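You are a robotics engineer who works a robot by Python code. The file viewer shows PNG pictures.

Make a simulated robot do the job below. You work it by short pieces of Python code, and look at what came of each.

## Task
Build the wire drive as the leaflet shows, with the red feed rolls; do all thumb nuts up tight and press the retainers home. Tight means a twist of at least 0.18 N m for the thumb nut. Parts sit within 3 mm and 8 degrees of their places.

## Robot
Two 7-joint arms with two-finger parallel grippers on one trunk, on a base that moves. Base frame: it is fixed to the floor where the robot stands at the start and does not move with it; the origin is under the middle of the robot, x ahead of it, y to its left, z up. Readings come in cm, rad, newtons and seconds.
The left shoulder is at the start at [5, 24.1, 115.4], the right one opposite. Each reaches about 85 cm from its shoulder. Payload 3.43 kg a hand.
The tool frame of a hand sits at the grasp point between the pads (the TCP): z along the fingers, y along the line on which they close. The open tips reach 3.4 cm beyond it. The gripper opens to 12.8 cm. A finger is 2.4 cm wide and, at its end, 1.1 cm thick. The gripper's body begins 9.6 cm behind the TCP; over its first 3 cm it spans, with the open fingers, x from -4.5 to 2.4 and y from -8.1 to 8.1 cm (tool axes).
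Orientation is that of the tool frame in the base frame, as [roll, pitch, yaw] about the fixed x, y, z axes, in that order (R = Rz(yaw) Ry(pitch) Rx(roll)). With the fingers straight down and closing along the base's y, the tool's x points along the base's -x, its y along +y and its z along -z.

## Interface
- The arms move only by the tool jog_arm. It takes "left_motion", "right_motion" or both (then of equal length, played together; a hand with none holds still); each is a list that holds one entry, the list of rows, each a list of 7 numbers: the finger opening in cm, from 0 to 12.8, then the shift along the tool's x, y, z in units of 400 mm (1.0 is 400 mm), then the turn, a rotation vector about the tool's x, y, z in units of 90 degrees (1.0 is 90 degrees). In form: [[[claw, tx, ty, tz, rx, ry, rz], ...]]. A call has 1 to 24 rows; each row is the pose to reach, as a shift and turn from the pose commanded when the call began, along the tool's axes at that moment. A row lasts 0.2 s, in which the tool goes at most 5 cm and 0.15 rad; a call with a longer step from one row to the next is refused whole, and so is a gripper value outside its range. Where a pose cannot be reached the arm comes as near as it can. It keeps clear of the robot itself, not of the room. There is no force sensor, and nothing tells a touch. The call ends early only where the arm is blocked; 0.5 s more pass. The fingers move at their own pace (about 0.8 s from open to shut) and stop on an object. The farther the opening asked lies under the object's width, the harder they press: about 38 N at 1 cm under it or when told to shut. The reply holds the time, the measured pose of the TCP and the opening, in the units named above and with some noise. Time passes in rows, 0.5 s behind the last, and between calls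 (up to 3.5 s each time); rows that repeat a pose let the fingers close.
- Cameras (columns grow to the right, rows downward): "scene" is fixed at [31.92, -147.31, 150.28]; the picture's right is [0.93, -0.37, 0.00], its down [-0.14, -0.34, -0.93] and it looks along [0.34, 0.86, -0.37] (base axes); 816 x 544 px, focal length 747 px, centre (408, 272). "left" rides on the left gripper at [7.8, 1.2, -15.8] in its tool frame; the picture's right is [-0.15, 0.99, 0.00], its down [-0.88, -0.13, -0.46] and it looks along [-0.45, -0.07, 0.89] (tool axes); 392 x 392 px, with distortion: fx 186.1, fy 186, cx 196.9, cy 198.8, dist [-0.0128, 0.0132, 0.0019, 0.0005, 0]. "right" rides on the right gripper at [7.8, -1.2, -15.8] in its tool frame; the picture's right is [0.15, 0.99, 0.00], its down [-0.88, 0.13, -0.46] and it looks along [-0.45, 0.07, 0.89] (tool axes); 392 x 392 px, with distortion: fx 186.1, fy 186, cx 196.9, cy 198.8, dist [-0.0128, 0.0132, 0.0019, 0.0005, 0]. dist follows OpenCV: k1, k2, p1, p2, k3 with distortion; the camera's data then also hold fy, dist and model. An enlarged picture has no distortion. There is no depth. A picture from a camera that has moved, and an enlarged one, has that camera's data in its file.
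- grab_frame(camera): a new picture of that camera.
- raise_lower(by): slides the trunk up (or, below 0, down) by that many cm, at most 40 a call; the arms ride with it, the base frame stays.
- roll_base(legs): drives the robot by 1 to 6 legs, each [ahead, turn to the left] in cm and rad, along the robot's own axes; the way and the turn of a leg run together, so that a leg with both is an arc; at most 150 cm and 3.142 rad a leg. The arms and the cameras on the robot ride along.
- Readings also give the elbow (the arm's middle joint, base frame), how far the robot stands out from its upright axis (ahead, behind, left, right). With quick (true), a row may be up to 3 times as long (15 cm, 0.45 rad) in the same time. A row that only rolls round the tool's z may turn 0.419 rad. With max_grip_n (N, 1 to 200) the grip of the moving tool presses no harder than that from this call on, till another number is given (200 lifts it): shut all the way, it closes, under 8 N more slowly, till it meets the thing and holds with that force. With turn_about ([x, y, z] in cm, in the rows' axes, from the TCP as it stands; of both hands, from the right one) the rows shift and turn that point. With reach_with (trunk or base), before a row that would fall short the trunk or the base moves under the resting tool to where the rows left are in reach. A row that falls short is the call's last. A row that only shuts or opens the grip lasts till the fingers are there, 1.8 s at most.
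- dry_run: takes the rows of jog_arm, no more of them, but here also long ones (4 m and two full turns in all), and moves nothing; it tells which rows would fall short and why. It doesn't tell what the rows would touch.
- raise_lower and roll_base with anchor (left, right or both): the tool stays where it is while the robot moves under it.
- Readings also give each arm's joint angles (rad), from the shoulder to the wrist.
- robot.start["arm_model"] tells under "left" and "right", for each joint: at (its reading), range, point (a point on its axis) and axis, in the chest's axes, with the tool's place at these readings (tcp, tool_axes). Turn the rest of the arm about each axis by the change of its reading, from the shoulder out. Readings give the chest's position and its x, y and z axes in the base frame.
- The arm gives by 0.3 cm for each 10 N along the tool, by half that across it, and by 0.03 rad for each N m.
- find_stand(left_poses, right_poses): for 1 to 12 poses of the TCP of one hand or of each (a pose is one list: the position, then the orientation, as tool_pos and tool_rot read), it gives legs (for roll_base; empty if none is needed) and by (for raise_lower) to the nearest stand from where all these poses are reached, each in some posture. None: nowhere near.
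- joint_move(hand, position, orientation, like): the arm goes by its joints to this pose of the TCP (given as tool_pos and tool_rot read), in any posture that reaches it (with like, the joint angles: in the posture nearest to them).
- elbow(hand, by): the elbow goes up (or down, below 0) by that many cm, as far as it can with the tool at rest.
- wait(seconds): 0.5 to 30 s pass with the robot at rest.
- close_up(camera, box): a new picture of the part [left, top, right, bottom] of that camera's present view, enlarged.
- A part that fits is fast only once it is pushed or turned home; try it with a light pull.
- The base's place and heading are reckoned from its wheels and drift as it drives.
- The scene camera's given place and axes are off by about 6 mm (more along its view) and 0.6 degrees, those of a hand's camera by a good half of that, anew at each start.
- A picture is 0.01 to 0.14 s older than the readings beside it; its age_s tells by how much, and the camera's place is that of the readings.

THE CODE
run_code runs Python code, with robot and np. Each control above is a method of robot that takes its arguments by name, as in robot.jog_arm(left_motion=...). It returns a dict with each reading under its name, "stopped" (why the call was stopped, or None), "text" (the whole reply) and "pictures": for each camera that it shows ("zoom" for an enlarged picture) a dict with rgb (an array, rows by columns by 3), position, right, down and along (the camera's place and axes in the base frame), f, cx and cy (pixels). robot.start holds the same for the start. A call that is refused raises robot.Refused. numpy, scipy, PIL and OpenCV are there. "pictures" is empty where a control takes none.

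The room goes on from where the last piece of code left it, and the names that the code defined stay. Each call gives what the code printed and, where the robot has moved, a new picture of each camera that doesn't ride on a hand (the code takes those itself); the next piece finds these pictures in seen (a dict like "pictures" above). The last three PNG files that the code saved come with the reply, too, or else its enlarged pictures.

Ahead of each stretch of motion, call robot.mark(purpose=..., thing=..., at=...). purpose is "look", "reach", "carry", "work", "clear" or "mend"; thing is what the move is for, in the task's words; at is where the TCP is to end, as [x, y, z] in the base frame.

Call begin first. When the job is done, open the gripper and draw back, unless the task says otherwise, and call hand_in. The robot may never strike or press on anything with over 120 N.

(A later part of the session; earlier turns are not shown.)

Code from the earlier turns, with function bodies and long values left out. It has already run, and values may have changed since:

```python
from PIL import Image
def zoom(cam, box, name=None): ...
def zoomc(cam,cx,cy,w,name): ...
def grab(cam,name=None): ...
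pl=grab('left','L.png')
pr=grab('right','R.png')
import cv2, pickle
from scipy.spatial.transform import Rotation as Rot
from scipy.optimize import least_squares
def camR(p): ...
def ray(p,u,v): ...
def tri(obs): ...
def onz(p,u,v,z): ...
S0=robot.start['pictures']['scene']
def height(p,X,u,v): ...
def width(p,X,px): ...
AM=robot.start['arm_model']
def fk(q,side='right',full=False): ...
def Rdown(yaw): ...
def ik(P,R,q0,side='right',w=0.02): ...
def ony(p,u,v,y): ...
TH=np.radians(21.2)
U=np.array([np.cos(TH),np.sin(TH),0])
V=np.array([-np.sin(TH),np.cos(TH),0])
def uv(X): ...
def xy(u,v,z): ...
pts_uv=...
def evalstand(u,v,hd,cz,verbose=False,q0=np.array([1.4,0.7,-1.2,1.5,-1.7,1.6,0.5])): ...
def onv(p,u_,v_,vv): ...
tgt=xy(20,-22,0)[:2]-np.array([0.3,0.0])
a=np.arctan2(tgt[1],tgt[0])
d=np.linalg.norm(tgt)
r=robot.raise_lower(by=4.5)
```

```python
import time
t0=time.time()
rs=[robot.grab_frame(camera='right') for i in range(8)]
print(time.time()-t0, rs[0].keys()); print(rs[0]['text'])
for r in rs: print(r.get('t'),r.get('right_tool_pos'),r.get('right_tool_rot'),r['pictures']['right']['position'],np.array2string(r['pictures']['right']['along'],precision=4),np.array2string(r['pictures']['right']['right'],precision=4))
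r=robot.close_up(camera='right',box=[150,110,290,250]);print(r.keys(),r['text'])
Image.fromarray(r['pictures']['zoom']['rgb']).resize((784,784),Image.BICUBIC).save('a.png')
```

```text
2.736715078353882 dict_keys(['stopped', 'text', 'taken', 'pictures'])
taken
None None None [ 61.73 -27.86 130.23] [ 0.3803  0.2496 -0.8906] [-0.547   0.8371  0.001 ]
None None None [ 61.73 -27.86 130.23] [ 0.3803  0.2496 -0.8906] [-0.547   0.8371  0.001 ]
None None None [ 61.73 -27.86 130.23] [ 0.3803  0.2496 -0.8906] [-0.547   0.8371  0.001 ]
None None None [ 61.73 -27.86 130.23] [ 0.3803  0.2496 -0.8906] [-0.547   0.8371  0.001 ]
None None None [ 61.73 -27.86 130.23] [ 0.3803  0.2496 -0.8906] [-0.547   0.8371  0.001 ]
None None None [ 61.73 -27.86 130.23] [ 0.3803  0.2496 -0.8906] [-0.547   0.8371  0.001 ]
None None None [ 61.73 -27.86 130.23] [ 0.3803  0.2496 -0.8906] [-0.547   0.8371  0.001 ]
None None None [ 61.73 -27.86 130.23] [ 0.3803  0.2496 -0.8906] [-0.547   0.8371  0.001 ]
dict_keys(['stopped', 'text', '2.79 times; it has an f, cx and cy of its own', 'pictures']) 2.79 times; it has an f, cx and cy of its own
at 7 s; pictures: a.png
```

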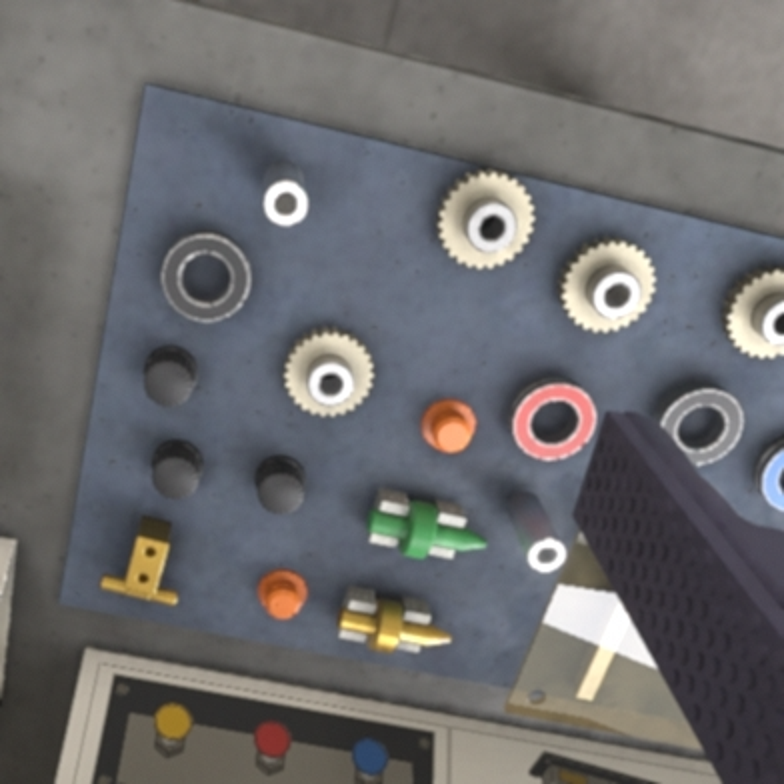

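```python
F0={'scene':747.3,'left':186.1,'right':186.1}
def mosaic(cam,box,zf=6.0):
    W,H=(816,544) if cam=='scene' else (392,392)
    tw,th=W/zf,H/zf
    l,t,r_,b=box
    nx=max(1,int(np.ceil((r_-l-tw)/(tw*0.92)))+1); ny=max(1,int(np.ceil((b-t-th)/(th*0.92)))+1)
    xs=np.linspace(l,r_-tw,nx) if nx>1 else [(l+r_-tw)/2]; ys=np.linspace(t,b-th,ny) if ny>1 else [(t+b-th)/2]
    T=[]
    for y in ys:
        for x in xs:
            x=min(max(x,0),W-tw);y_=min(max(y,0),H-th)
            T.append(robot.close_up(camera=cam,box=[float(x),float(y_),float(x+tw),float(y_+th)])['pictures']['zoom'])
    f=F0[cam]*zf
    x0=min(-p['cx']/p['f'] for p in T);x1=max((W-p['cx'])/p['f'] for p in T)
    y0=min(-p['cy']/p['f'] for p in T);y1=max((H-p['cy'])/p['f'] for p in T)
    cx,cy=-x0*f,-y0*f;MW,MH=int((x1-x0)*f),int((y1-y0)*f)
    acc=np.zeros((MH,MW,3),np.float32);wt=np.zeros((MH,MW),np.float32)
    wx=np.minimum(np.arange(W),np.arange(W)[::-1]).clip(0,15)+.01;wy=np.minimum(np.arange(H),np.arange(H)[::-1]).clip(0,15)+.01
    w0=np.outer(wy,wx).astype(np.float32)
    for p in T:
        s=f/p['f']; M=np.array([[s,0,(0.5-p['cx'])*s+cx-0.5],[0,s,(0.5-p['cy'])*s+cy-0.5]])
        w=cv2.warpAffine(w0,M,(MW,MH));acc+=cv2.warpAffine(p['rgb'].astype(np.float32),M,(MW,MH),flags=cv2.INTER_CUBIC,borderMode=cv2.BORDER_REPLICATE)*w[...,None];wt+=w
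    out={k:T[0][k] for k in ('position','right','down','along')}
    out.update(rgb=(acc/np.maximum(wt,1e-6)[...,None]).clip(0,255).astype(np.uint8),f=f,cx=cx-0.5,cy=cy-0.5,cam=cam)
    return out
def proj(p,X):
    X=np.asarray(X,float);c=(X-p['position'])@camR(p)
    return np.stack([p['f']*c[...,0]/c[...,2]+p['cx'],p['f']*c[...,1]/c[...,2]+p['cy']],-1)
def save(p,name,box=None,s=1):
    im=Image.fromarray(p['rgb'] if isinstance(p,dict) else p)
    if box is not None: im=im.crop([int(round(a)) for a in box])
    if s!=1: im=im.resize((int(im.width*s),int(im.height*s)),Image.BICUBIC)
    im.save(name)
SC0=mosaic('scene',[230,270,570,400]); H0=mosaic('right',[15,110,345,235])
print(SC0['rgb'].shape,H0['rgb'].shape)
save(SC0,'a.png');save(H0,'b.png')
```

```text
(779, 2040, 3) (755, 1986, 3)
at 7 s; pictures: b.png
```

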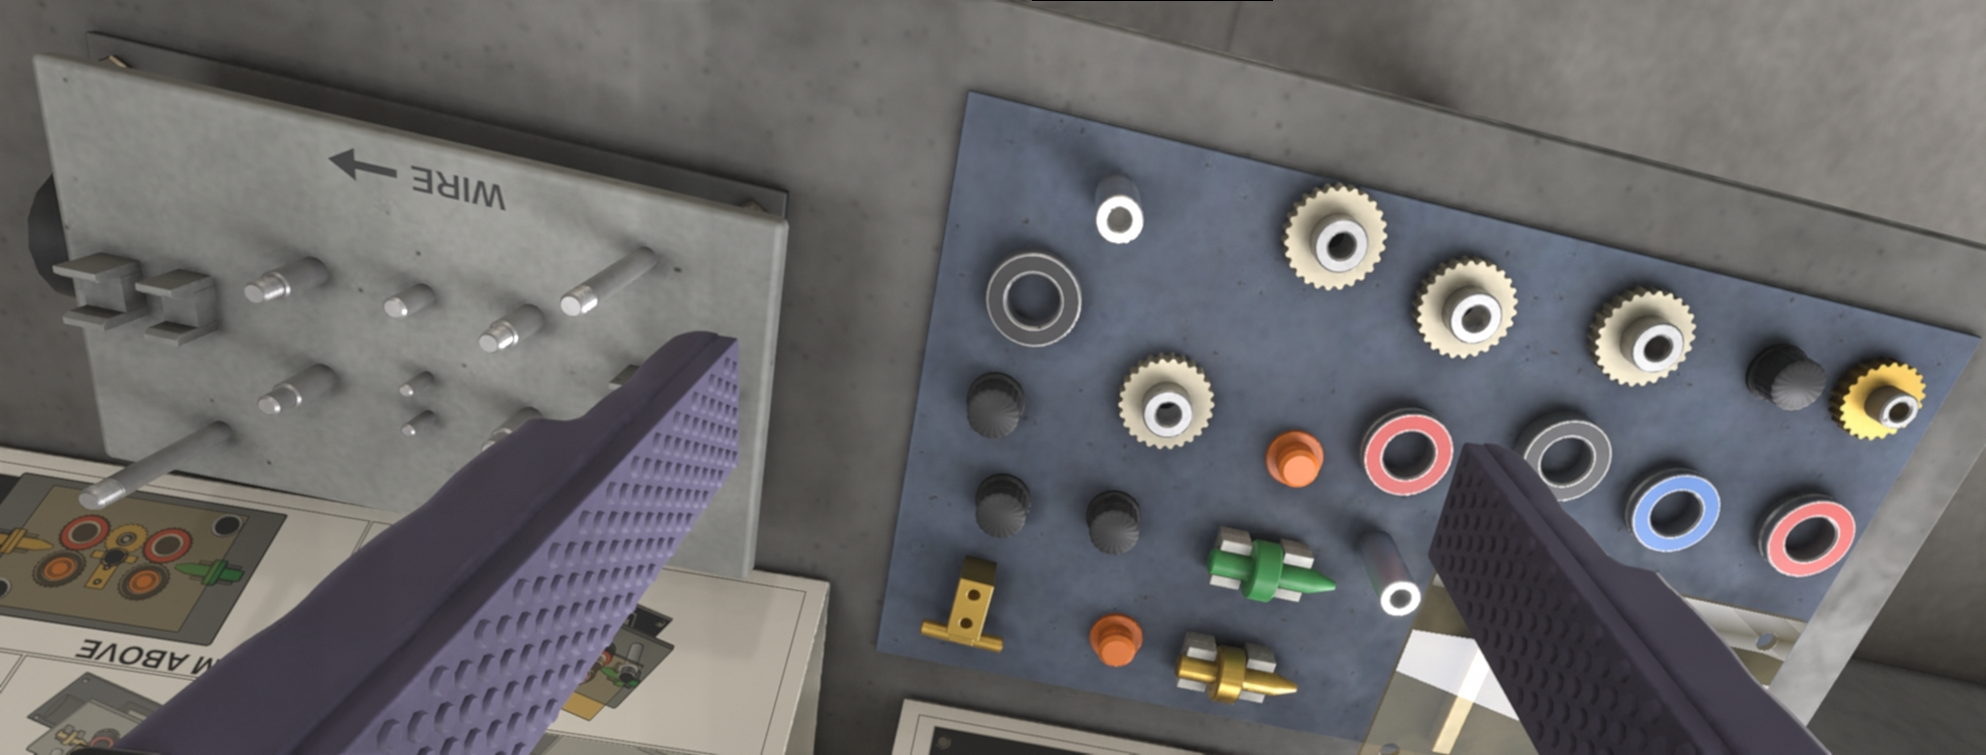

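View /workdir/runs/start0/a.png

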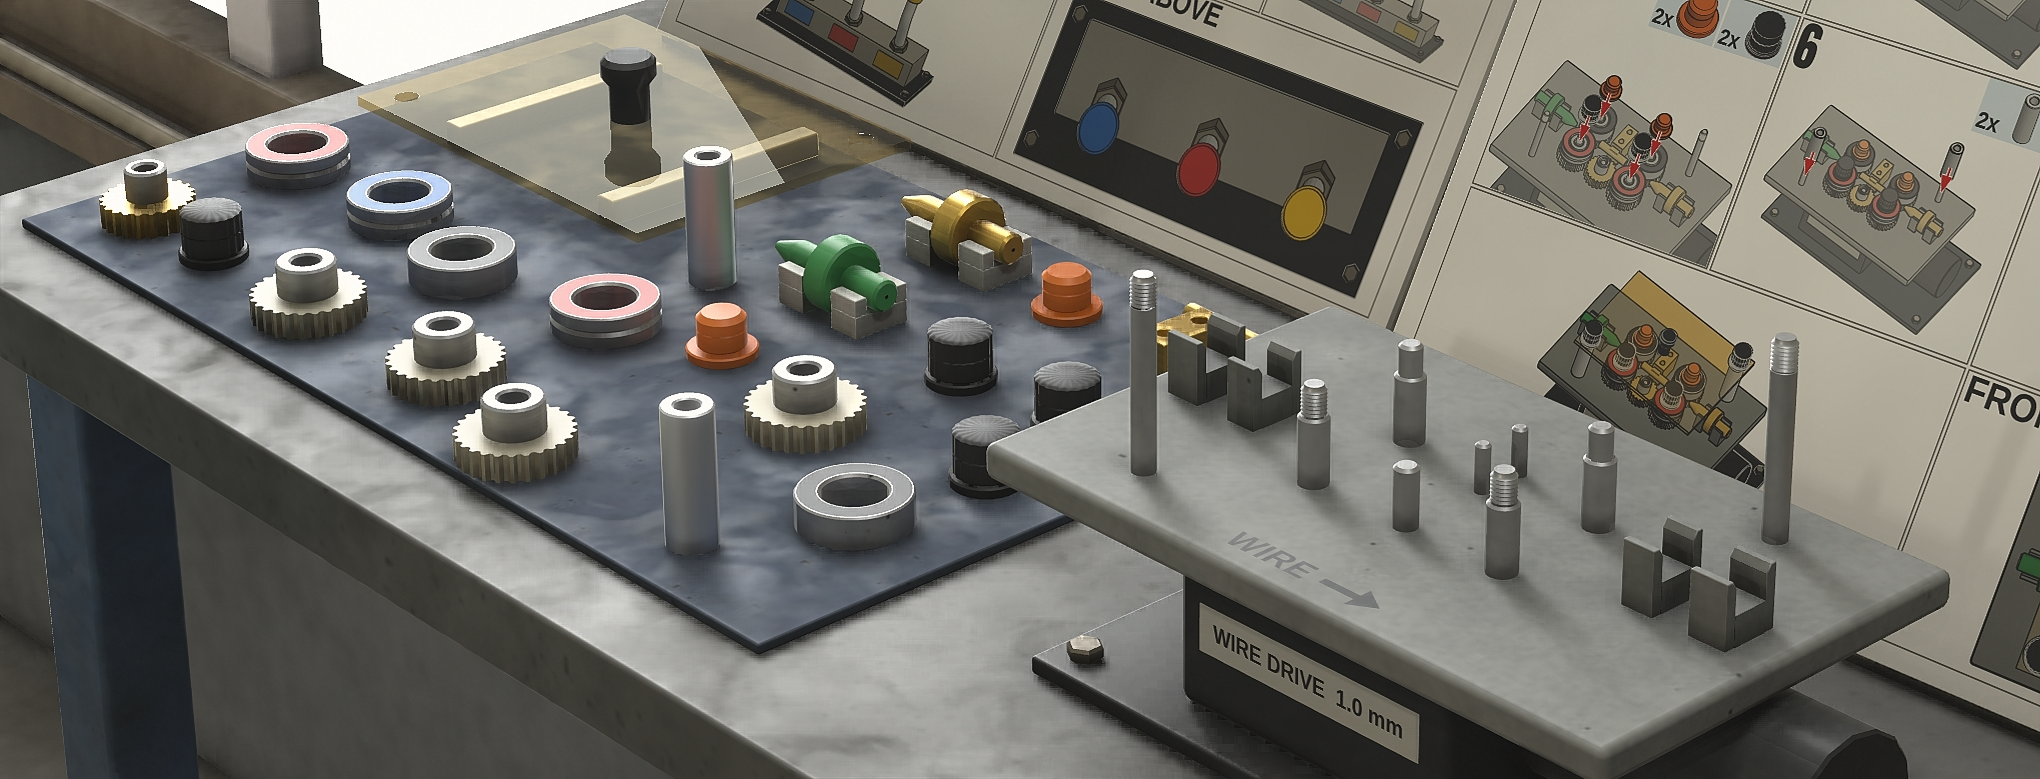

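```python
clk={ # scene mosaic, hand mosaic H0
'pinion':((145,166),(1897,411)),'g0':((305,259),(1657,346)),'g1':((443,322),(1475,317)),'g2':((512,396),(1341,245)),'g3':((804,369),(1167,413)),
'red0':((297,141),(1811,538)),'blue':((399,189),(1675,513)),'grey0':((461,247),(1568,460)),'red1':((605,294),(1408,454)),'grey1':((853,488),(1033,299)),
'sp0':((707,155),(1400,598)),'sp1':((686,404),(1119,218)),'ret0':((721,311),(1299,466)),'ret1':((1067,271),(1115,649)),
'postL':((1142,274),(573,303)),'postR':((1784,338),(89,499)),'FL':((1314,383),(489,341)),'FR':((1505,469),(254,292)),'PIN':((1406,464),(394,307)),'RR':((1601,426),(267,404)),'m1':((1482,443),(405,390)),'m2':((1519,427),(407,430)),
'matc0':((24,222),(1979,338)),'matc1':((761,645),(969,92))}
for k,(a,b) in clk.items():
    X,e=tri([(SC0,*a),(H0,*b)]);print(k,uv(X),e[0].round(2))
def smooth_s(n):
    t=np.arange(1,n+1)/n
    a=min(0.35,2.0/n) # ramp share
    s=np.where(t<a,t*t/(2*a),np.where(t>1-a,(1-a)-(1-t)**2/(2*a),t-a/2))/(1-a)
    return s
L_rows=[[12.8,13*s/40,32*s/40,4*s/40,0,0,-0.55*s] for s in smooth_s(10)]
print(robot.dry_run(left_motion=[L_rows])['text'])
```

```text
pinion [57.948 -8.501 81.654] 0.39
g0 [ 57.225 -20.728  81.979] 0.26
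g1 [ 57.511 -29.165  82.255] 0.13
g2 [ 55.658 -35.875  82.419] 0.07
g3 [ 64.344 -41.212  82.5  ] 0.14
red0 [65.243 -7.968 80.341] 0.31
blue [ 65.175 -15.324  80.612] 0.17
grey0 [ 63.54  -21.698  80.786] 0.15
red1 [ 64.594 -29.381  81.154] 0.01
grey1 [ 60.633 -48.131  81.88 ] 0.12
sp0 [ 70.238 -28.642  84.788] 0.15
sp1 [ 55.83  -45.47   85.576] 0.04
ret0 [ 65.988 -34.436  81.785] 0.03
ret1 [ 77.338 -40.669  82.033] 0.29
postL [ 60.104 -62.491  94.775] 0.31
postR [ 70.196 -78.439  95.214] 0.48
FL [ 63.213 -66.634  91.692] 0.34
FR [ 62.993 -74.383  91.892] 0.36
PIN [ 63.107 -70.493  90.517] 0.34
RR [ 67.135 -74.408  91.889] 0.41
m1 [ 66.427 -70.513  90.103] 0.39
m2 [ 68.057 -70.532  90.1  ] 0.42
matc0 [54.427 -4.859 79.27 ] 0.55
matc1 [ 53.085 -52.375  80.656] 0.0
every row is in reach
at 7 s; pictures: scene
```

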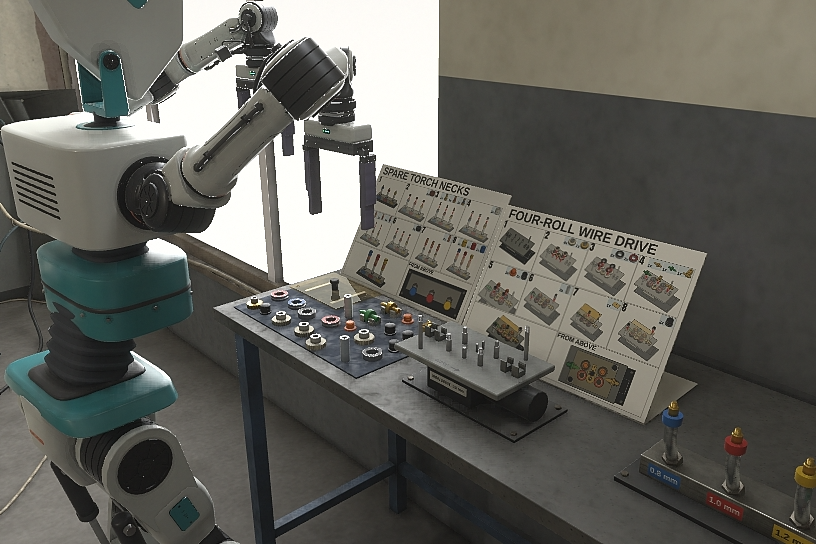

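```python
def rpy(R): return [float(a) for a in Rot.from_matrix(R).as_euler('xyz')]
def fromrpy(a): return Rot.from_euler('xyz',a).as_matrix()
Pg=xy(64.0,-41.3,100.0); Rg=Rdown(np.radians(23)+np.pi)
Rb=Rot.from_euler('z',0.431).as_matrix(); ch=np.array([25.48,-12.65,120.0])
qq,e=ik(Rb.T@(Pg-ch),Rb.T@Rg,np.array([1.4,0.7,-1.2,1.5,-1.7,1.6,0.5]));print(qq,e)
robot.mark(purpose='reach',thing='gear',at=[float(a) for a in Pg])
r=robot.jog_arm(left_motion=[L_rows]);print(r['text'])
r=robot.joint_move(hand='right',position=[float(a) for a in Pg],orientation=rpy(Rg),like=[float(a) for a in qq]);print(r['text']);print(Pg,rpy(Rg))
LAST=r
pr2=grab('right','R.png');print({k:v for k,v in pr2.items() if k!='rgb'})
```

```text
[ 1.396  0.872 -1.235  1.903 -1.612  1.797  1.036] 2.0996022815428448e-05
t: 9.3
left_tool_pos: [37.66, 34.39, 116.88]
left_tool_rot: [-3.139, 0.0, -1.848]
left_finger_gap: 12.82
left_joint angles: [2.702, 1.361, -2.075, 2.028, -1.087, 2.011, -1.562]
left_elbow: [11.69, 40.33, 126.69]
right_tool_pos: [68.19, -23.53, 114.53]
right_tool_rot: [-3.141, 0.001, -2.71]
right_finger_gap: 12.77
right_joint angles: [-0.255, 2.251, 0.627, 2.066, -0.86, 1.491, -2.37]
right_elbow: [56.12, -50.91, 139.25]
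left joints allow a turn about the tool's z of: [1.396, -4.538]
trunk travel left (down, up): [-37.0, 3.1]
robot x, y, heading: [25.39, -12.51, 0.43]
stands out: [39.1, 28.0, 60.6, 54.9]
chest position: [25.57, -12.74, 119.85]
chest axes: [[0.9086, 0.4177, 0.0], [-0.4177, 0.9086, 0.0], [0.0, 0.0, 1.0]]
t: 13.7
left_tool_pos: [37.64, 34.35, 116.83]
left_tool_rot: [-3.141, 0.0, -1.849]
left_finger_gap: 12.82
left_joint angles: [2.698, 1.363, -2.075, 2.033, -1.091, 2.009, -1.559]
left_elbow: [11.54, 40.17, 127.06]
right_tool_pos: [74.48, -15.44, 99.95]
right_tool_rot: [3.137, -0.001, 0.399]
right_finger_gap: 12.77
right_joint angles: [1.384, 0.866, -1.218, 1.904, -1.62, 1.81, 1.042]
right_elbow: [68.82, -44.08, 116.76]
trunk travel left (down, up): [-37.0, 3.1]
robot x, y, heading: [25.39, -12.51, 0.43]
stands out: [53.6, 28.0, 60.7, 53.4]
chest position: [25.46, -12.8, 120.0]
chest axes: [[0.9086, 0.4178, -0.0002], [-0.4178, 0.9086, 0.0], [0.0002, 0.0001, 1.0]]
[ 74.604 -15.361 100.   ] [3.141592653589793, 0.0, 0.40142572795869547]
{'position': array([ 81.35, -11.36, 115.84]), 'right': array([ 0.52 , -0.854,  0.002]), 'down': array([-0.762, -0.462,  0.454]), 'along': array([-0.387, -0.238, -0.891]), 'f': 186.1, 'cx': 196.9, 'cy': 198.8, 'fy': 186.0, 'dist': array([-0.013,  0.013,  0.002,  0.001,  0.   ]), 'model': 'radial', 'age_s': 0.048}
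at 14 s; pictures: scene, R.png
```

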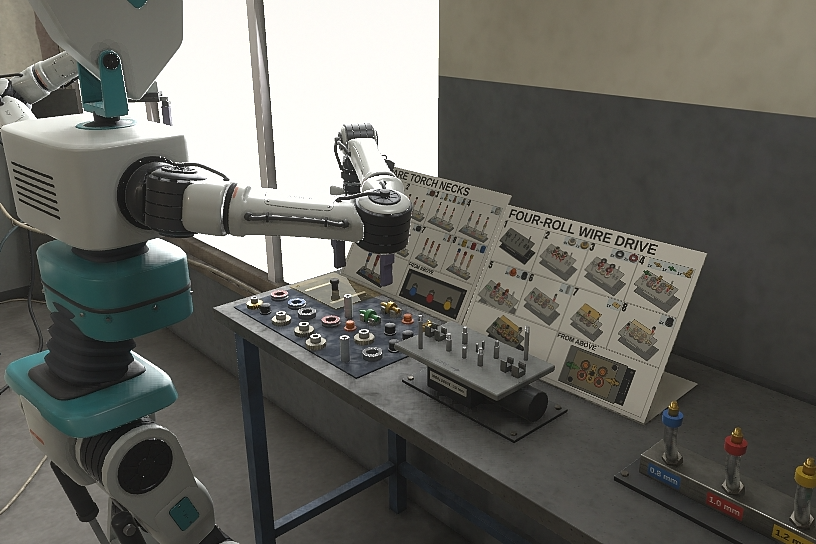

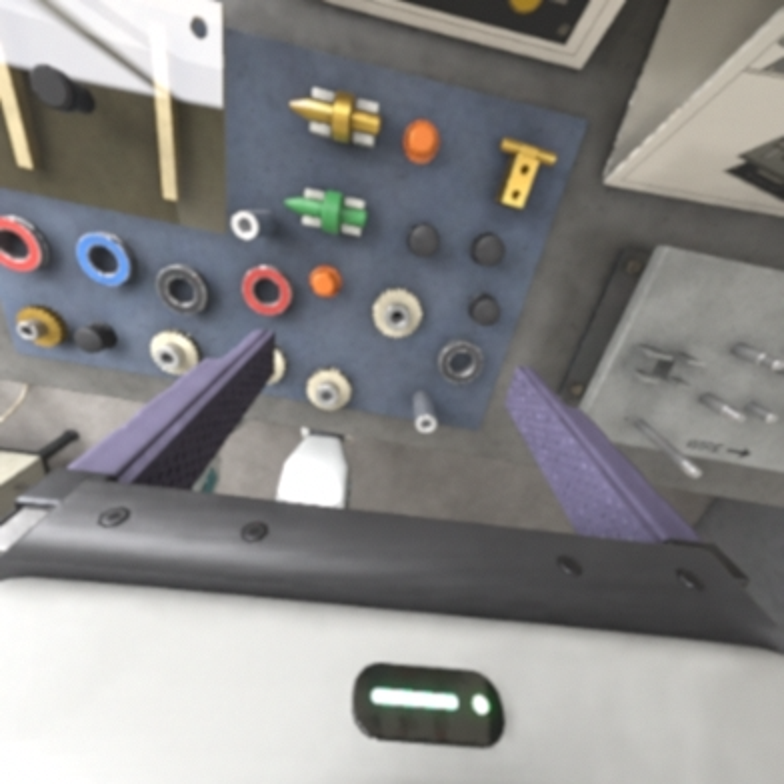

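```python
H1=mosaic('right',[0,0,392,245]);print(H1['rgb'].shape)
H1['read']=LAST
H0['read']={'right_tool_pos':[68.195,-23.535,114.505],'right_tool_rot':[3.1412,0.001,-2.71]}
save(H1,'a.png',s=0.75)
print(type(LAST['right_tool_pos']),LAST['right_tool_pos'],LAST['right_tool_rot'])
```

```text
(1477, 2354, 3)
<class 'list'> [74.48, -15.44, 99.95] [3.137, -0.001, 0.399]
at 14 s; pictures: a.png
```

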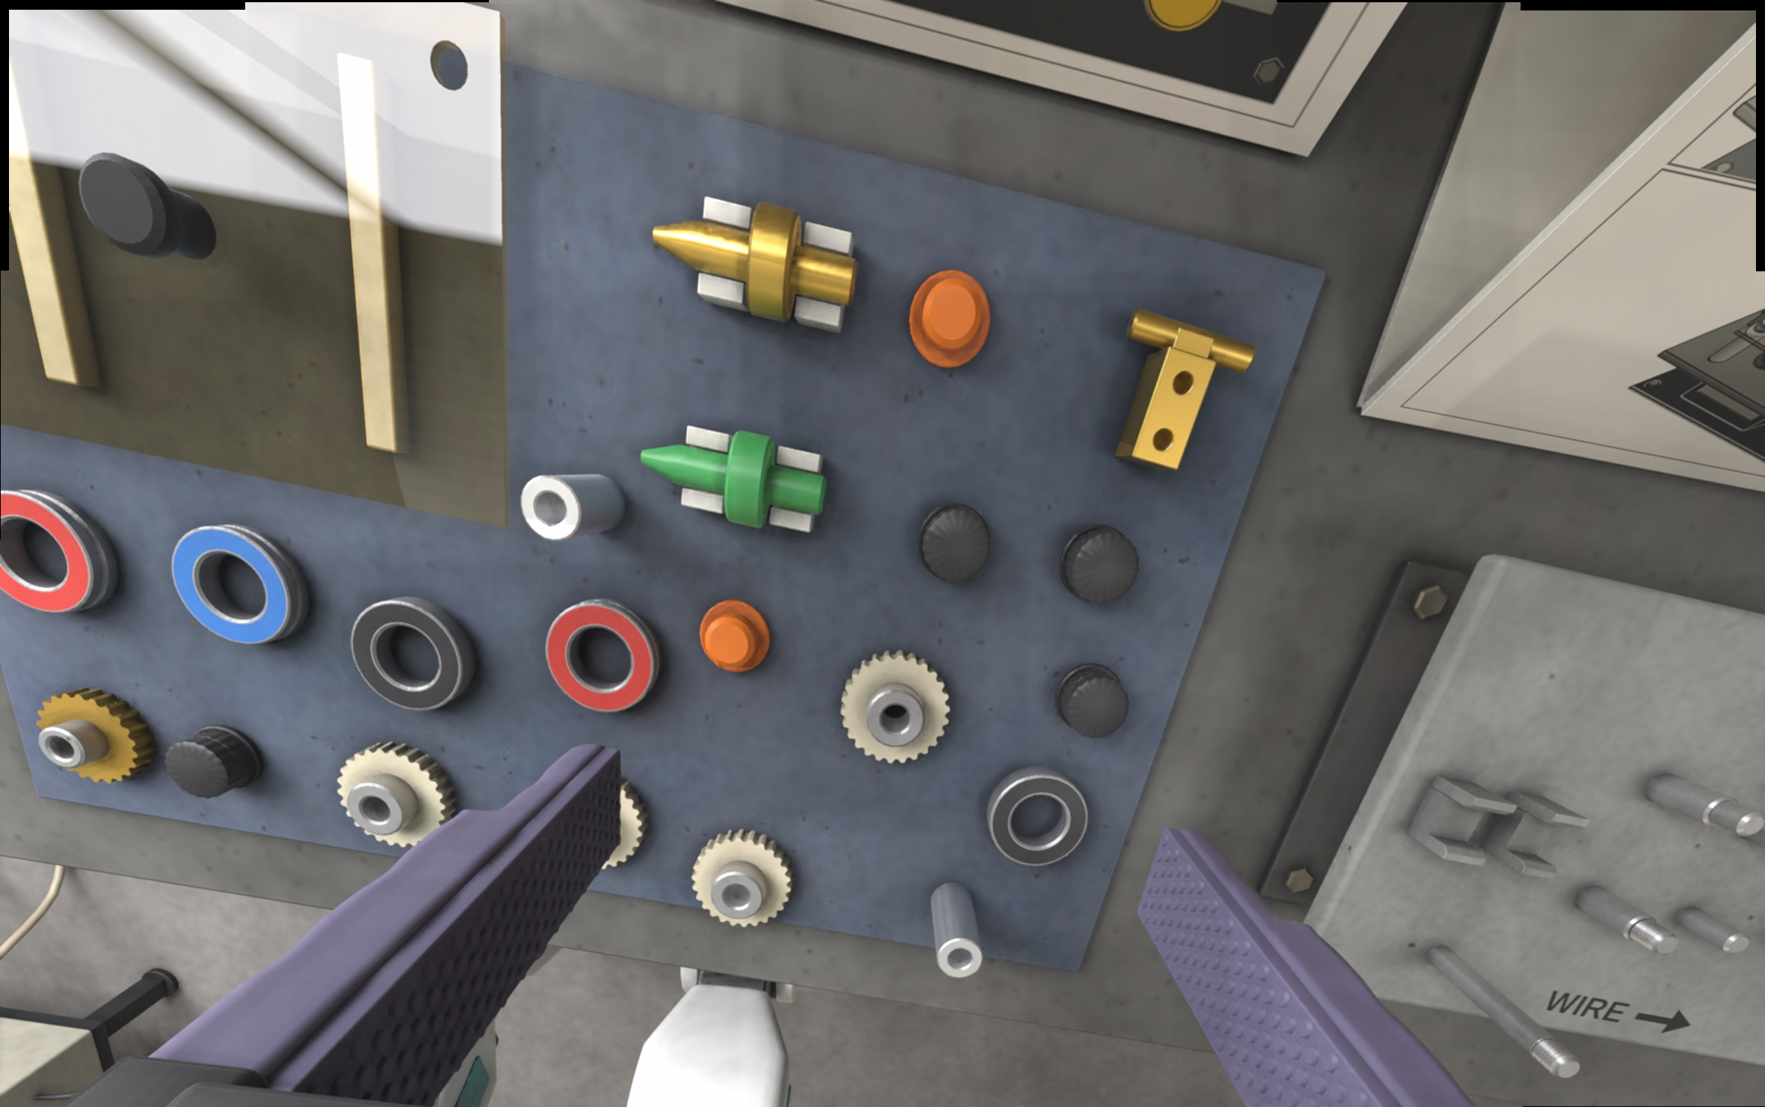

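```python
c1={'pinion':(62,745),'g0':(374,808),'g2':(736,895),'g3':(895,717),'blue':(230,585),'grey0':(406,654),'red1':(599,657),'grey1':(1038,820),'sp0':(549,507),'sp1':(959,958),'ret0':(729,642),'ret1':(949,315),'postL':(1567,1066),'FL':(1665,941),'PIN':(1738,943),'RL':(1751,825),'matc0':(40,797),'matc1':(1080,970)}
OBS={} # view -> {landmark:(u,v)}
OBS['SC0']={k:np.array(v[0],float) for k,v in clk.items()}; OBS['SC0']['RL']=np.array([1410.,343])
OBS['H0']={k:np.array(v[1],float) for k,v in clk.items()}
OBS['H1']={k:(np.array(v,float)+.5)/0.75-.5 for k,v in c1.items()}
VIEWS={'SC0':SC0,'H0':H0,'H1':H1}
# nominal mount (camera in tool frame)
RM=camR(dict(right=[0.148,0.989,0.0],down=[-0.8807,0.1318,-0.455],along=[-0.45,0.0673,0.8905]))
for nm in ('H0','H1'):
    p=VIEWS[nm];Rt=fromrpy(p['read']['right_tool_rot']);print(Rt.T@(p['position']-np.array(p['read']['right_tool_pos'])),Rot.from_matrix((Rt@RM).T@camR(p)).as_rotvec())
for p,rd,sd in ((pr,robot.start,'right'),(pl,robot.start,'left')):
    Rt=fromrpy(rd[sd+'_tool_rot']);print(Rt.T@(p['position']-np.array(rd[sd+'_tool_pos'])),'\n',np.array2string(Rt.T@camR(p),precision=4))
```

```text
[  7.666  -1.218 -15.733] [0.001 0.    0.002]
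[  7.931  -1.018 -15.887] [ 0.001 -0.003 -0.   ]
[  7.689  -1.214 -15.939] 
 [[ 0.1486 -0.8804 -0.4504]
 [ 0.9889  0.1324  0.0675]
 [ 0.0002 -0.4554  0.8903]]
[  7.819   1.315 -15.821] 
 [[-0.148  -0.8807 -0.4499]
 [ 0.989  -0.132  -0.0669]
 [-0.0005 -0.4548  0.8906]]
at 14 s; pictures: none, as the robot has not moved
```

```python
from scipy.sparse import lil_matrix
from scipy.ndimage import map_coordinates, gaussian_filter
ex=lambda v:Rot.from_rotvec(v).as_matrix()
LM={}; CAL={'scene':np.zeros(6),'mount':np.zeros(6)}; DP={}; SIG={}
M0=np.array([7.8,-1.2,-15.8])
def toolprior(p):
    rd=p['read'];Rt=fromrpy(rd['right_tool_rot']);Rc=camR(p)@RM.T
    R=Rt@ex(0.5*Rot.from_matrix(Rt.T@Rc).as_rotvec())
    return np.array(rd['right_tool_pos'],float),R
def toolpose(nm,dp=None):
    p=VIEWS[nm]
    if '_tp' not in p: p['_tp']=toolprior(p)
    P,R=p['_tp']; d=DP.get(nm,np.zeros(6)) if dp is None else dp
    return P+d[:3],ex(d[3:])@R
def campose(nm,cal=None,dp=None):
    p=VIEWS[nm];cal=cal or CAL
    if p['cam']=='scene':
        if '_R' not in p: p['_R']=camR(p)
        return p['position']+cal['scene'][:3],ex(cal['scene'][3:])@p['_R']
    P,R=toolpose(nm,dp);return P+R@(M0+cal['mount'][:3]),R@RM@ex(cal['mount'][3:])
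def cam(nm):
    p=dict(VIEWS[nm]);C,R=campose(nm);p.update(position=C,right=R[:,0],down=R[:,1],along=R[:,2]);return p
SAMEZ=[['g0','g1','g2','g3'],['red0','red1','blue','grey0','grey1'],['sp0','sp1'],['ret0','ret1'],['postL','postR'],['FL','FR'],['RL','RR'],['m1','m2'],['matc0','matc1'],['nut0','nut1','nut2','nut3']]
TOBS={} # view -> list of (point in tool frame, uv, sigma)
def ba(verbose=True):
    names=sorted({k for o in OBS.values() for k in o})
    for k in names:
        if k not in LM:
            ob=[(cam(v),*OBS[v][k]) for v in OBS if k in OBS[v]]
            if len(ob)>1: LM[k]=tri(ob)[0]
    names=[k for k in names if k in LM]; idx={k:i for i,k in enumerate(names)}
    hv=[v for v in OBS if VIEWS[v]['cam']!='scene']
    x0=np.r_[CAL['scene'],CAL['mount'],np.concatenate([DP.get(v,np.zeros(6)) for v in hv]),np.concatenate([LM[k] for k in names])]
    pre={v:([idx[k] for k in OBS[v] if k in idx],np.array([OBS[v][k] for k in OBS[v] if k in idx]).reshape(-1,2),np.array([SIG.get((v,k),1.2) for k in OBS[v] if k in idx])) for v in OBS}
    L0=np.array([LM[k] for k in names])
    def f(x,rep=False):
        cal={'scene':x[:6],'mount':x[6:12]};D=x[12:12+6*len(hv)].reshape(-1,6);L=x[12+6*len(hv):].reshape(-1,3)
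        r=[x[:3]/2.0,x[3:6]/np.array([.012,.012,.04]),x[6:9]/0.35,x[9:12]/0.006,(D/np.array([.04,.04,.04,.0008,.0008,.0008])).ravel(),((L-L0)/20).ravel()]
        for v in OBS:
            ii,m,sg=pre[v]
            if not len(ii): continue
            C,R=campose(v,cal,D[hv.index(v)] if v in hv else None);p=VIEWS[v]
            c=(L[ii]-C)@R;e=np.c_[p['f']*c[:,0]/c[:,2]+p['cx'],p['f']*c[:,1]/c[:,2]+p['cy']]-m
            r.append((e/sg[:,None]).ravel())
            if rep: print(v,'rms',np.sqrt((e**2).mean()).round(2),{names[i]:tuple(a.round(1).tolist()) for i,a in zip(ii,e) if np.abs(a).max()>1.5},(D[hv.index(v)]*[1,1,1,1000,1000,1000]).round(2) if v in hv else '')
        for g in SAMEZ:
            ii=[idx[k] for k in g if k in idx]
            if len(ii)>1: r.append((L[ii,2]-L[ii,2].mean())/0.01)
        return np.concatenate(r)
    s=least_squares(f,x0,x_scale='jac',loss='soft_l1',f_scale=2.0);x=s.x
    CAL['scene']=x[:6];CAL['mount']=x[6:12]
    for i,v in enumerate(hv): DP[v]=x[12+6*i:18+6*i]
    for k,a in zip(names,x[12+6*len(hv):].reshape(-1,3)): LM[k]=a
    if verbose:
        f(x,True);cov=np.linalg.inv(s.jac.T@s.jac);sd=np.sqrt(np.diag(cov))
        print('scene',x[:6],'\nmount',x[6:9],x[9:12]*1000,'sd',sd[6:9],sd[9:12]*1000)
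ba()
print('plate dir',np.degrees(np.arctan2(*(LM['FL']-LM['FR'])[[1,0]]))-90,np.degrees(np.arctan2(*(LM['RL']-LM['RR'])[[1,0]]))-90,np.degrees(np.arctan2(*(LM['matc0']-LM['matc1'])[[1,0]]))-90)
for k in LM: print(k,LM[k],uv(LM[k]))
def sample(p,X,gray=False):
    q=proj(p,X);im=p['rgb']
    return cv2.remap(im,q[...,0].astype(np.float32),q[...,1].astype(np.float32),cv2.INTER_CUBIC)
def patch(p,X,half,n=200):
    a=np.linspace(half,-half,n);G=X+a[:,None,None]*U+a[None,:,None]*V
    return sample(p,G)
ks=['g3','pinion','red1','grey1','sp1','ret0','FL','PIN','postL']
hs=[1.5,1.5,2.5,2.5,1.5,1.5,.75,.75,.75]
save(np.vstack([np.hstack([patch(cam(v),LM[k],h) for k,h in zip(ks,hs)]) for v in ('SC0','H0','H1')]),'a.png')
```

```text
SC0 rms 0.81 {'grey1': (0.6, 1.7), 'ret1': (-2.2, 0.4), 'matc0': (-0.9, -3.4)} 
H0 rms 0.74 {'grey0': (-1.6, 0.8), 'ret0': (-0.7, 1.8), 'matc0': (-0.2, -1.8), 'matc1': (-2.2, -0.0)} [ 0.   -0.   -0.    0.29  0.04 -0.15]
H1 rms 0.64 {'grey0': (-1.1, 1.5), 'ret1': (1.7, -0.4), 'matc0': (0.7, -1.6)} [-0.    0.    0.    0.29  0.02  0.15]
scene [-0.189 -0.92   0.728  0.01   0.004 -0.001] 
mount [ 0.014 -0.063  0.032] [ 0.143 -0.006  0.367] sd [0.091 0.083 0.344] [1.853 2.588 4.848]
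plate dir 20.273598141328705 20.67151508019535 20.32997939289318
FL [ 82.688 -39.084  92.884] [ 62.958 -66.341  92.884]
FR [ 85.359 -46.315  92.887] [ 62.833 -74.049  92.887]
PIN [ 83.995 -42.7    91.653] [ 62.869 -70.185  91.653]
RL [ 86.498 -37.743  92.904] [ 66.995 -66.469  92.904]
RR [ 89.196 -44.894  92.902] [ 66.925 -74.111  92.902]
blue [65.789  7.052 83.63 ] [ 63.887 -17.216  83.63 ]
g0 [60.589 -0.148 84.611] [ 56.435 -22.048  84.611]
g1 [63.839 -7.455 84.614] [ 56.822 -30.036  84.614]
g2 [ 64.551 -14.052  84.613] [ 55.101 -36.444  84.613]
g3 [ 74.353 -15.802  84.611] [ 63.607 -41.621  84.611]
grey0 [66.623  0.937 83.627] [ 62.452 -23.219  83.627]
grey1 [ 73.538 -23.193  83.633] [ 60.174 -48.216  83.633]
m1 [ 87.089 -41.546  91.206] [ 66.171 -70.228  91.206]
m2 [ 88.601 -40.996  91.205] [ 67.779 -70.262  91.205]
matc0 [52.425 12.738 82.373] [53.484 -7.082 82.373]
matc1 [ 68.161 -29.731  82.374] [ 52.796 -52.368  82.374]
pinion [56.927 10.755 84.55 ] [ 56.964 -10.56   84.55 ]
postL [ 78.287 -36.4    96.091] [ 59.825 -62.247  96.091]
postR [ 93.559 -47.564  96.091] [ 70.027 -78.179  96.091]
red0 [63.232 13.333 83.63 ] [ 63.774 -10.436  83.63 ]
red1 [70.314 -5.275 83.631] [ 63.648 -30.345  83.631]
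ret0 [73.432 -9.217 84.089] [ 65.129 -35.149  84.089]
ret1 [ 85.978 -10.695  84.088] [ 76.292 -41.062  84.088]
sp0 [75.025 -2.954 87.465] [ 68.879 -29.885  87.465]
sp1 [ 68.148 -22.534  87.466] [ 55.388 -45.653  87.466]
at 14 s; pictures: a.png
```

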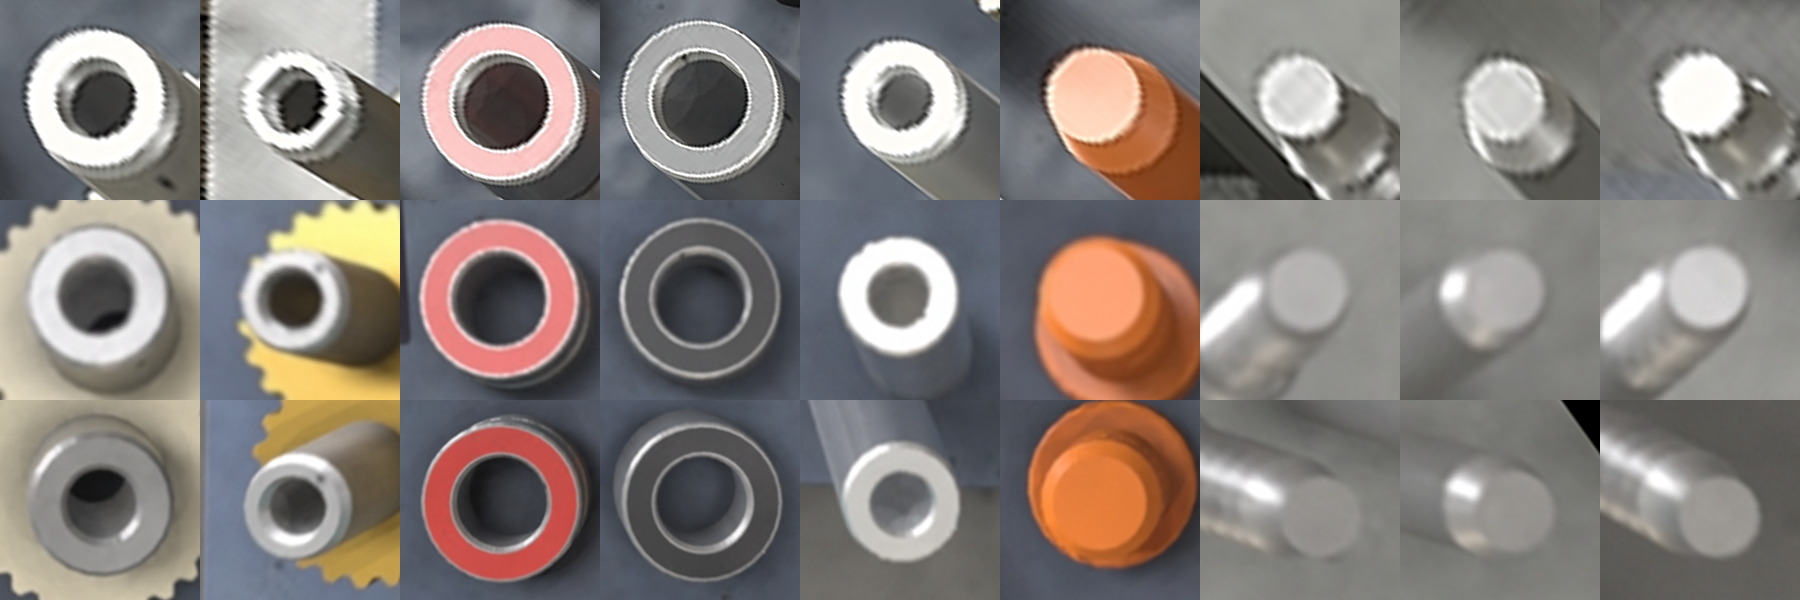

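```python
from scipy.optimize import minimize
RAD={'g':(1.02,0.58),'pinion':(0.72,0.50),'red':(1.92,1.24),'blue':(1.92,1.24),'grey':(1.92,1.24),'sp':(0.85,0.48),'ret':(0.70,),'FL':(.30,),'FR':(.30,),'RL':(.30,),'RR':(.30,),'postL':(.30,),'postR':(.30,),'PIN':(.29,),'m':(.17,)}
def radof(k): return RAD.get(k.rstrip('0123456789'))
def circfit(p,X,radii,search=5,sig=1.0,arc=None,Rax=None,rtol=0.04,N=96):
    # returns pixel of centre, fitted radii, score
    X=np.array(X,float);ang=np.linspace(0,2*np.pi,N,endpoint=False)
    if arc is not None: ang=np.concatenate([np.radians(np.arange(a,b,360/N)) for a,b in arc])
    e1,e2=(U,V) if Rax is None else (Rax[:,0],Rax[:,1])
    dirs=np.cos(ang)[:,None]*e1+np.sin(ang)[:,None]*e2;tg=-np.sin(ang)[:,None]*e1+np.cos(ang)[:,None]*e2
    c0=proj(p,X);ext=np.abs(proj(p,X+dirs*max(radii))-c0).max()*1.15+search+8
    x0,y0=int(c0[0]-ext),int(c0[1]-ext);H,W=p['rgb'].shape[:2]
    x0=max(x0,0);y0=max(y0,0);sub=p['rgb'][y0:min(H,int(c0[1]+ext)),x0:min(W,int(c0[0]+ext))].astype(np.float32)
    if min(sub.shape[:2])<10: return None
    gx=gaussian_filter(sub,(sig,sig,0),order=(0,1,0));gy=gaussian_filter(sub,(sig,sig,0),order=(1,0,0))
    def score(d,rs):
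        s=0
        for r in rs:
            q=proj(p,X+dirs*r);t=proj(p,X+dirs*r+tg*0.01)-q;n=np.c_[t[:,1],-t[:,0]];n/=np.linalg.norm(n,axis=1)[:,None]
            q=q+d-[x0,y0];co=[q[:,1],q[:,0]]
            g=np.stack([map_coordinates(gx[...,c],co,order=1)*n[:,0]+map_coordinates(gy[...,c],co,order=1)*n[:,1] for c in range(3)],1)
            s+=np.sqrt(np.linalg.norm(g,axis=1)+0.5).mean()
        return s
    st=1.0 if search<=6 else 1.5
    best=max(((score(np.array([a,b]),radii),a,b) for a in np.arange(-search,search+.1,st) for b in np.arange(-search,search+.1,st)))
    pxcm=p['f']/((X-p['position'])@p['along']);r0=np.array(radii)
    fn=lambda x:-score(x[:2],r0+x[2:]/pxcm)+0.1*((x[2:]/pxcm/rtol)**2).sum()
    x=np.r_[best[1:],np.zeros(len(r0))]
    s=minimize(fn,x,method='Nelder-Mead',options=dict(initial_simplex=np.vstack([x,x+0.7*np.eye(len(x))]),xatol=0.03,fatol=1e-4))
    return c0+s.x[:2],r0+s.x[2:]/pxcm,-s.fun/len(r0)
def overlay_tile(p,X,q,radii,n=150,marg=1.5):
    c0=proj(p,X);ang=np.linspace(0,2*np.pi,24,endpoint=False);dirs=np.cos(ang)[:,None]*U+np.sin(ang)[:,None]*V
    ext=np.abs(proj(p,X+dirs*max(radii))-c0).max()*marg+4;s=n/(2*ext)
    M=np.array([[s,0,n/2-s*q[0]],[0,s,n/2-s*q[1]]]);t=cv2.warpAffine(p['rgb'],M,(n,n),flags=cv2.INTER_CUBIC)
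    for r in radii:
        for a in (proj(p,X+dirs*r)-c0)*s+n/2: cv2.circle(t,(int(a[0]*16),int(a[1]*16)),14,(0,255,0),-1,cv2.LINE_AA,4)
    return t
def tilesave(T,name,per=12):
    n=T[0].shape[0]
    while len(T)%per and len(T)>per: T.append(np.zeros_like(T[0]))
    save(np.vstack([np.hstack(T[i:i+per]) for i in range(0,len(T),per)]),name)
def refine(v,ks,search=5,name=None):
    p=cam(v);T=[];OBS.setdefault(v,{});out={}
    for k in ks:
        if radof(k) is None: continue
        r=circfit(p,LM[k],radof(k),search)
        if r is None: continue
        OBS[v][k]=r[0];SIG[(v,k)]=0.5 if radof(k)[0]>0.4 else 0.7;out[k]=np.round(r[1],2).tolist()
        t=overlay_tile(p,LM[k],r[0],r[1]);cv2.putText(t,k,(2,12),0,0.45,(255,255,0),1);T.append(t)
    if name: tilesave(T,name)
    return T,out
TT=[]
for v in ('SC0','H0','H1'):
    T,o=refine(v,list(OBS[v]));TT+=T;print(v,o)
    for k in ('matc0','matc1'): OBS[v].pop(k)
tilesave(TT,'a.png');ba()
```

```text
SC0 {'pinion': [0.72, 0.5], 'g0': [1.02, 0.6], 'g1': [1.02, 0.6], 'g2': [1.02, 0.6], 'g3': [1.02, 0.6], 'red0': [1.97, 1.21], 'blue': [1.97, 1.2], 'grey0': [1.97, 1.2], 'red1': [1.97, 1.21], 'grey1': [1.94, 1.24], 'sp0': [0.87, 0.46], 'sp1': [0.86, 0.48], 'ret0': [0.7], 'ret1': [0.7], 'postL': [0.29], 'postR': [0.3], 'FL': [0.29], 'FR': [0.3], 'PIN': [0.29], 'RR': [0.29], 'm1': [0.17], 'm2': [0.15], 'RL': [0.28]}
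H0 {'pinion': [0.74, 0.47], 'g0': [1.01, 0.59], 'g1': [1.01, 0.6], 'g2': [1.01, 0.58], 'g3': [1.01, 0.58], 'red0': [1.99, 1.17], 'blue': [1.99, 1.18], 'grey0': [1.94, 1.22], 'red1': [1.99, 1.18], 'grey1': [1.94, 1.23], 'sp0': [0.88, 0.47], 'sp1': [0.88, 0.47], 'ret0': [0.74], 'ret1': [0.74], 'postL': [0.3], 'postR': [0.3], 'FL': [0.3], 'FR': [0.3], 'PIN': [0.3], 'RR': [0.33], 'm1': [0.21], 'm2': [0.17]}
H1 {'pinion': [0.71, 0.51], 'g0': [1.03, 0.6], 'g2': [1.03, 0.61], 'g3': [1.04, 0.58], 'blue': [1.95, 1.23], 'grey0': [1.93, 1.24], 'red1': [1.93, 1.23], 'grey1': [1.94, 1.23], 'sp0': [0.87, 0.49], 'sp1': [0.88, 0.47], 'ret0': [0.7], 'ret1': [0.71], 'postL': [0.3], 'FL': [0.3], 'PIN': [0.3], 'RL': [0.28]}
SC0 rms 0.45 {'m1': (-0.0, 1.9)} 
H0 rms 0.53 {'grey0': (0.5, 2.2)} [-0.   -0.   -0.    0.2   0.16 -0.89]
H1 rms 0.38 {} [0.   0.   0.   0.2  0.17 0.89]
scene [-0.283 -0.733  0.561  0.012  0.003 -0.002] 
mount [ 0.055 -0.053  0.018] [-0.461 -0.258 -0.105] sd [0.072 0.077 0.344] [1.171 2.535 4.829]
at 14 s; pictures: a.png
```

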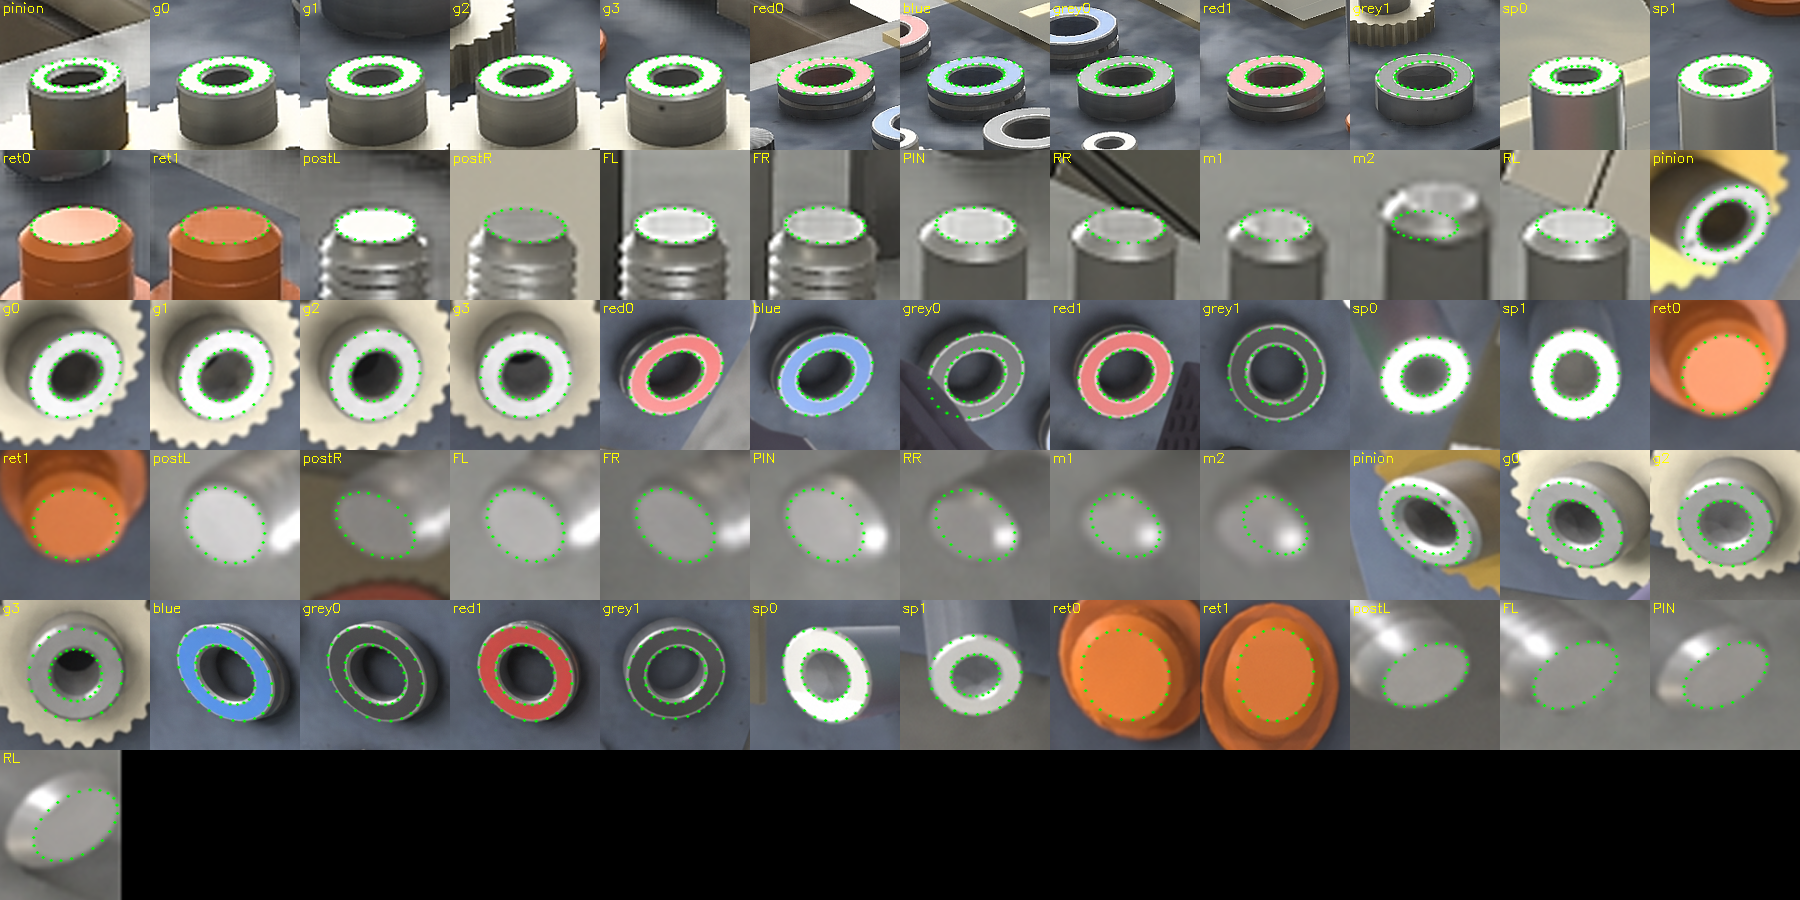

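```python
for v in ('SC0','H0'): OBS[v]['m2']=np.array(clk['m2'][0 if v=='SC0' else 1],float); SIG[(v,'m2')]=1.5
OBS['H0'].pop('grey0'); ba()
def draw(p,pts,box,s,col=(0,255,0),lines=()):
    box=[int(round(a)) for a in box]
    M=np.array([[s,0,(0.5-box[0])*s-0.5],[0,s,(0.5-box[1])*s-0.5]],float)
    im=cv2.warpAffine(p['rgb'],M,(int((box[2]-box[0])*s),int((box[3]-box[1])*s)),flags=cv2.INTER_CUBIC)
    tf=lambda X:proj(p,X)@M[:,:2].T+M[:,2]
    if len(pts):
        for a in tf(np.array(pts)): cv2.circle(im,(int(a[0]*16),int(a[1]*16)),22,col,-1,cv2.LINE_AA,4)
    for L in lines: cv2.polylines(im,[(tf(np.array(L))*16).astype(np.int32)],False,col,1,cv2.LINE_AA,4)
    return im
def tips(v,gap,w=1.2,z=3.4):
    P,R=toolpose(v);return [P+R@np.array([sx*w,sy*gap/2,z]) for sy in (-1,1) for sx in (1,-1)]
p=cam('H1');tp=tips('H1',12.8);q=proj(p,tp);print(q)
a=draw(p,tp,[q[0,0]-120,q[0,1]-40,q[0,0]+60,q[0,1]+180],4);b=draw(p,tp,[q[2,0]-80,q[2,1]-40,q[2,0]+100,q[2,1]+180],4)
save(np.hstack([a,b]),'a.png')
VIEWS['S1']=mosaic('scene',[300,225,436,315]);p=cam('S1');print(proj(p,tp))
save(draw(p,tp,[100,50,700,450],2),'b.png')
```

```text
SC0 rms 0.29 {} 
H0 rms 0.4 {} [-0.   -0.   -0.    0.14  0.14 -0.84]
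H1 rms 0.36 {} [0.   0.   0.   0.14 0.15 0.84]
scene [-0.292 -0.753  0.574  0.012  0.003 -0.002] 
mount [ 0.053 -0.051  0.017] [-0.306 -0.312 -0.15 ] sd [0.072 0.077 0.344] [1.164 2.535 4.829]
[[ 839.979  997.622]
 [ 838.762 1121.455]
 [1540.861 1097.589]
 [1504.736 1211.532]]
[[277.068 260.053]
 [223.194 277.947]
 [532.23  355.594]
 [477.947 375.587]]
at 14 s; pictures: a.png, b.png
```

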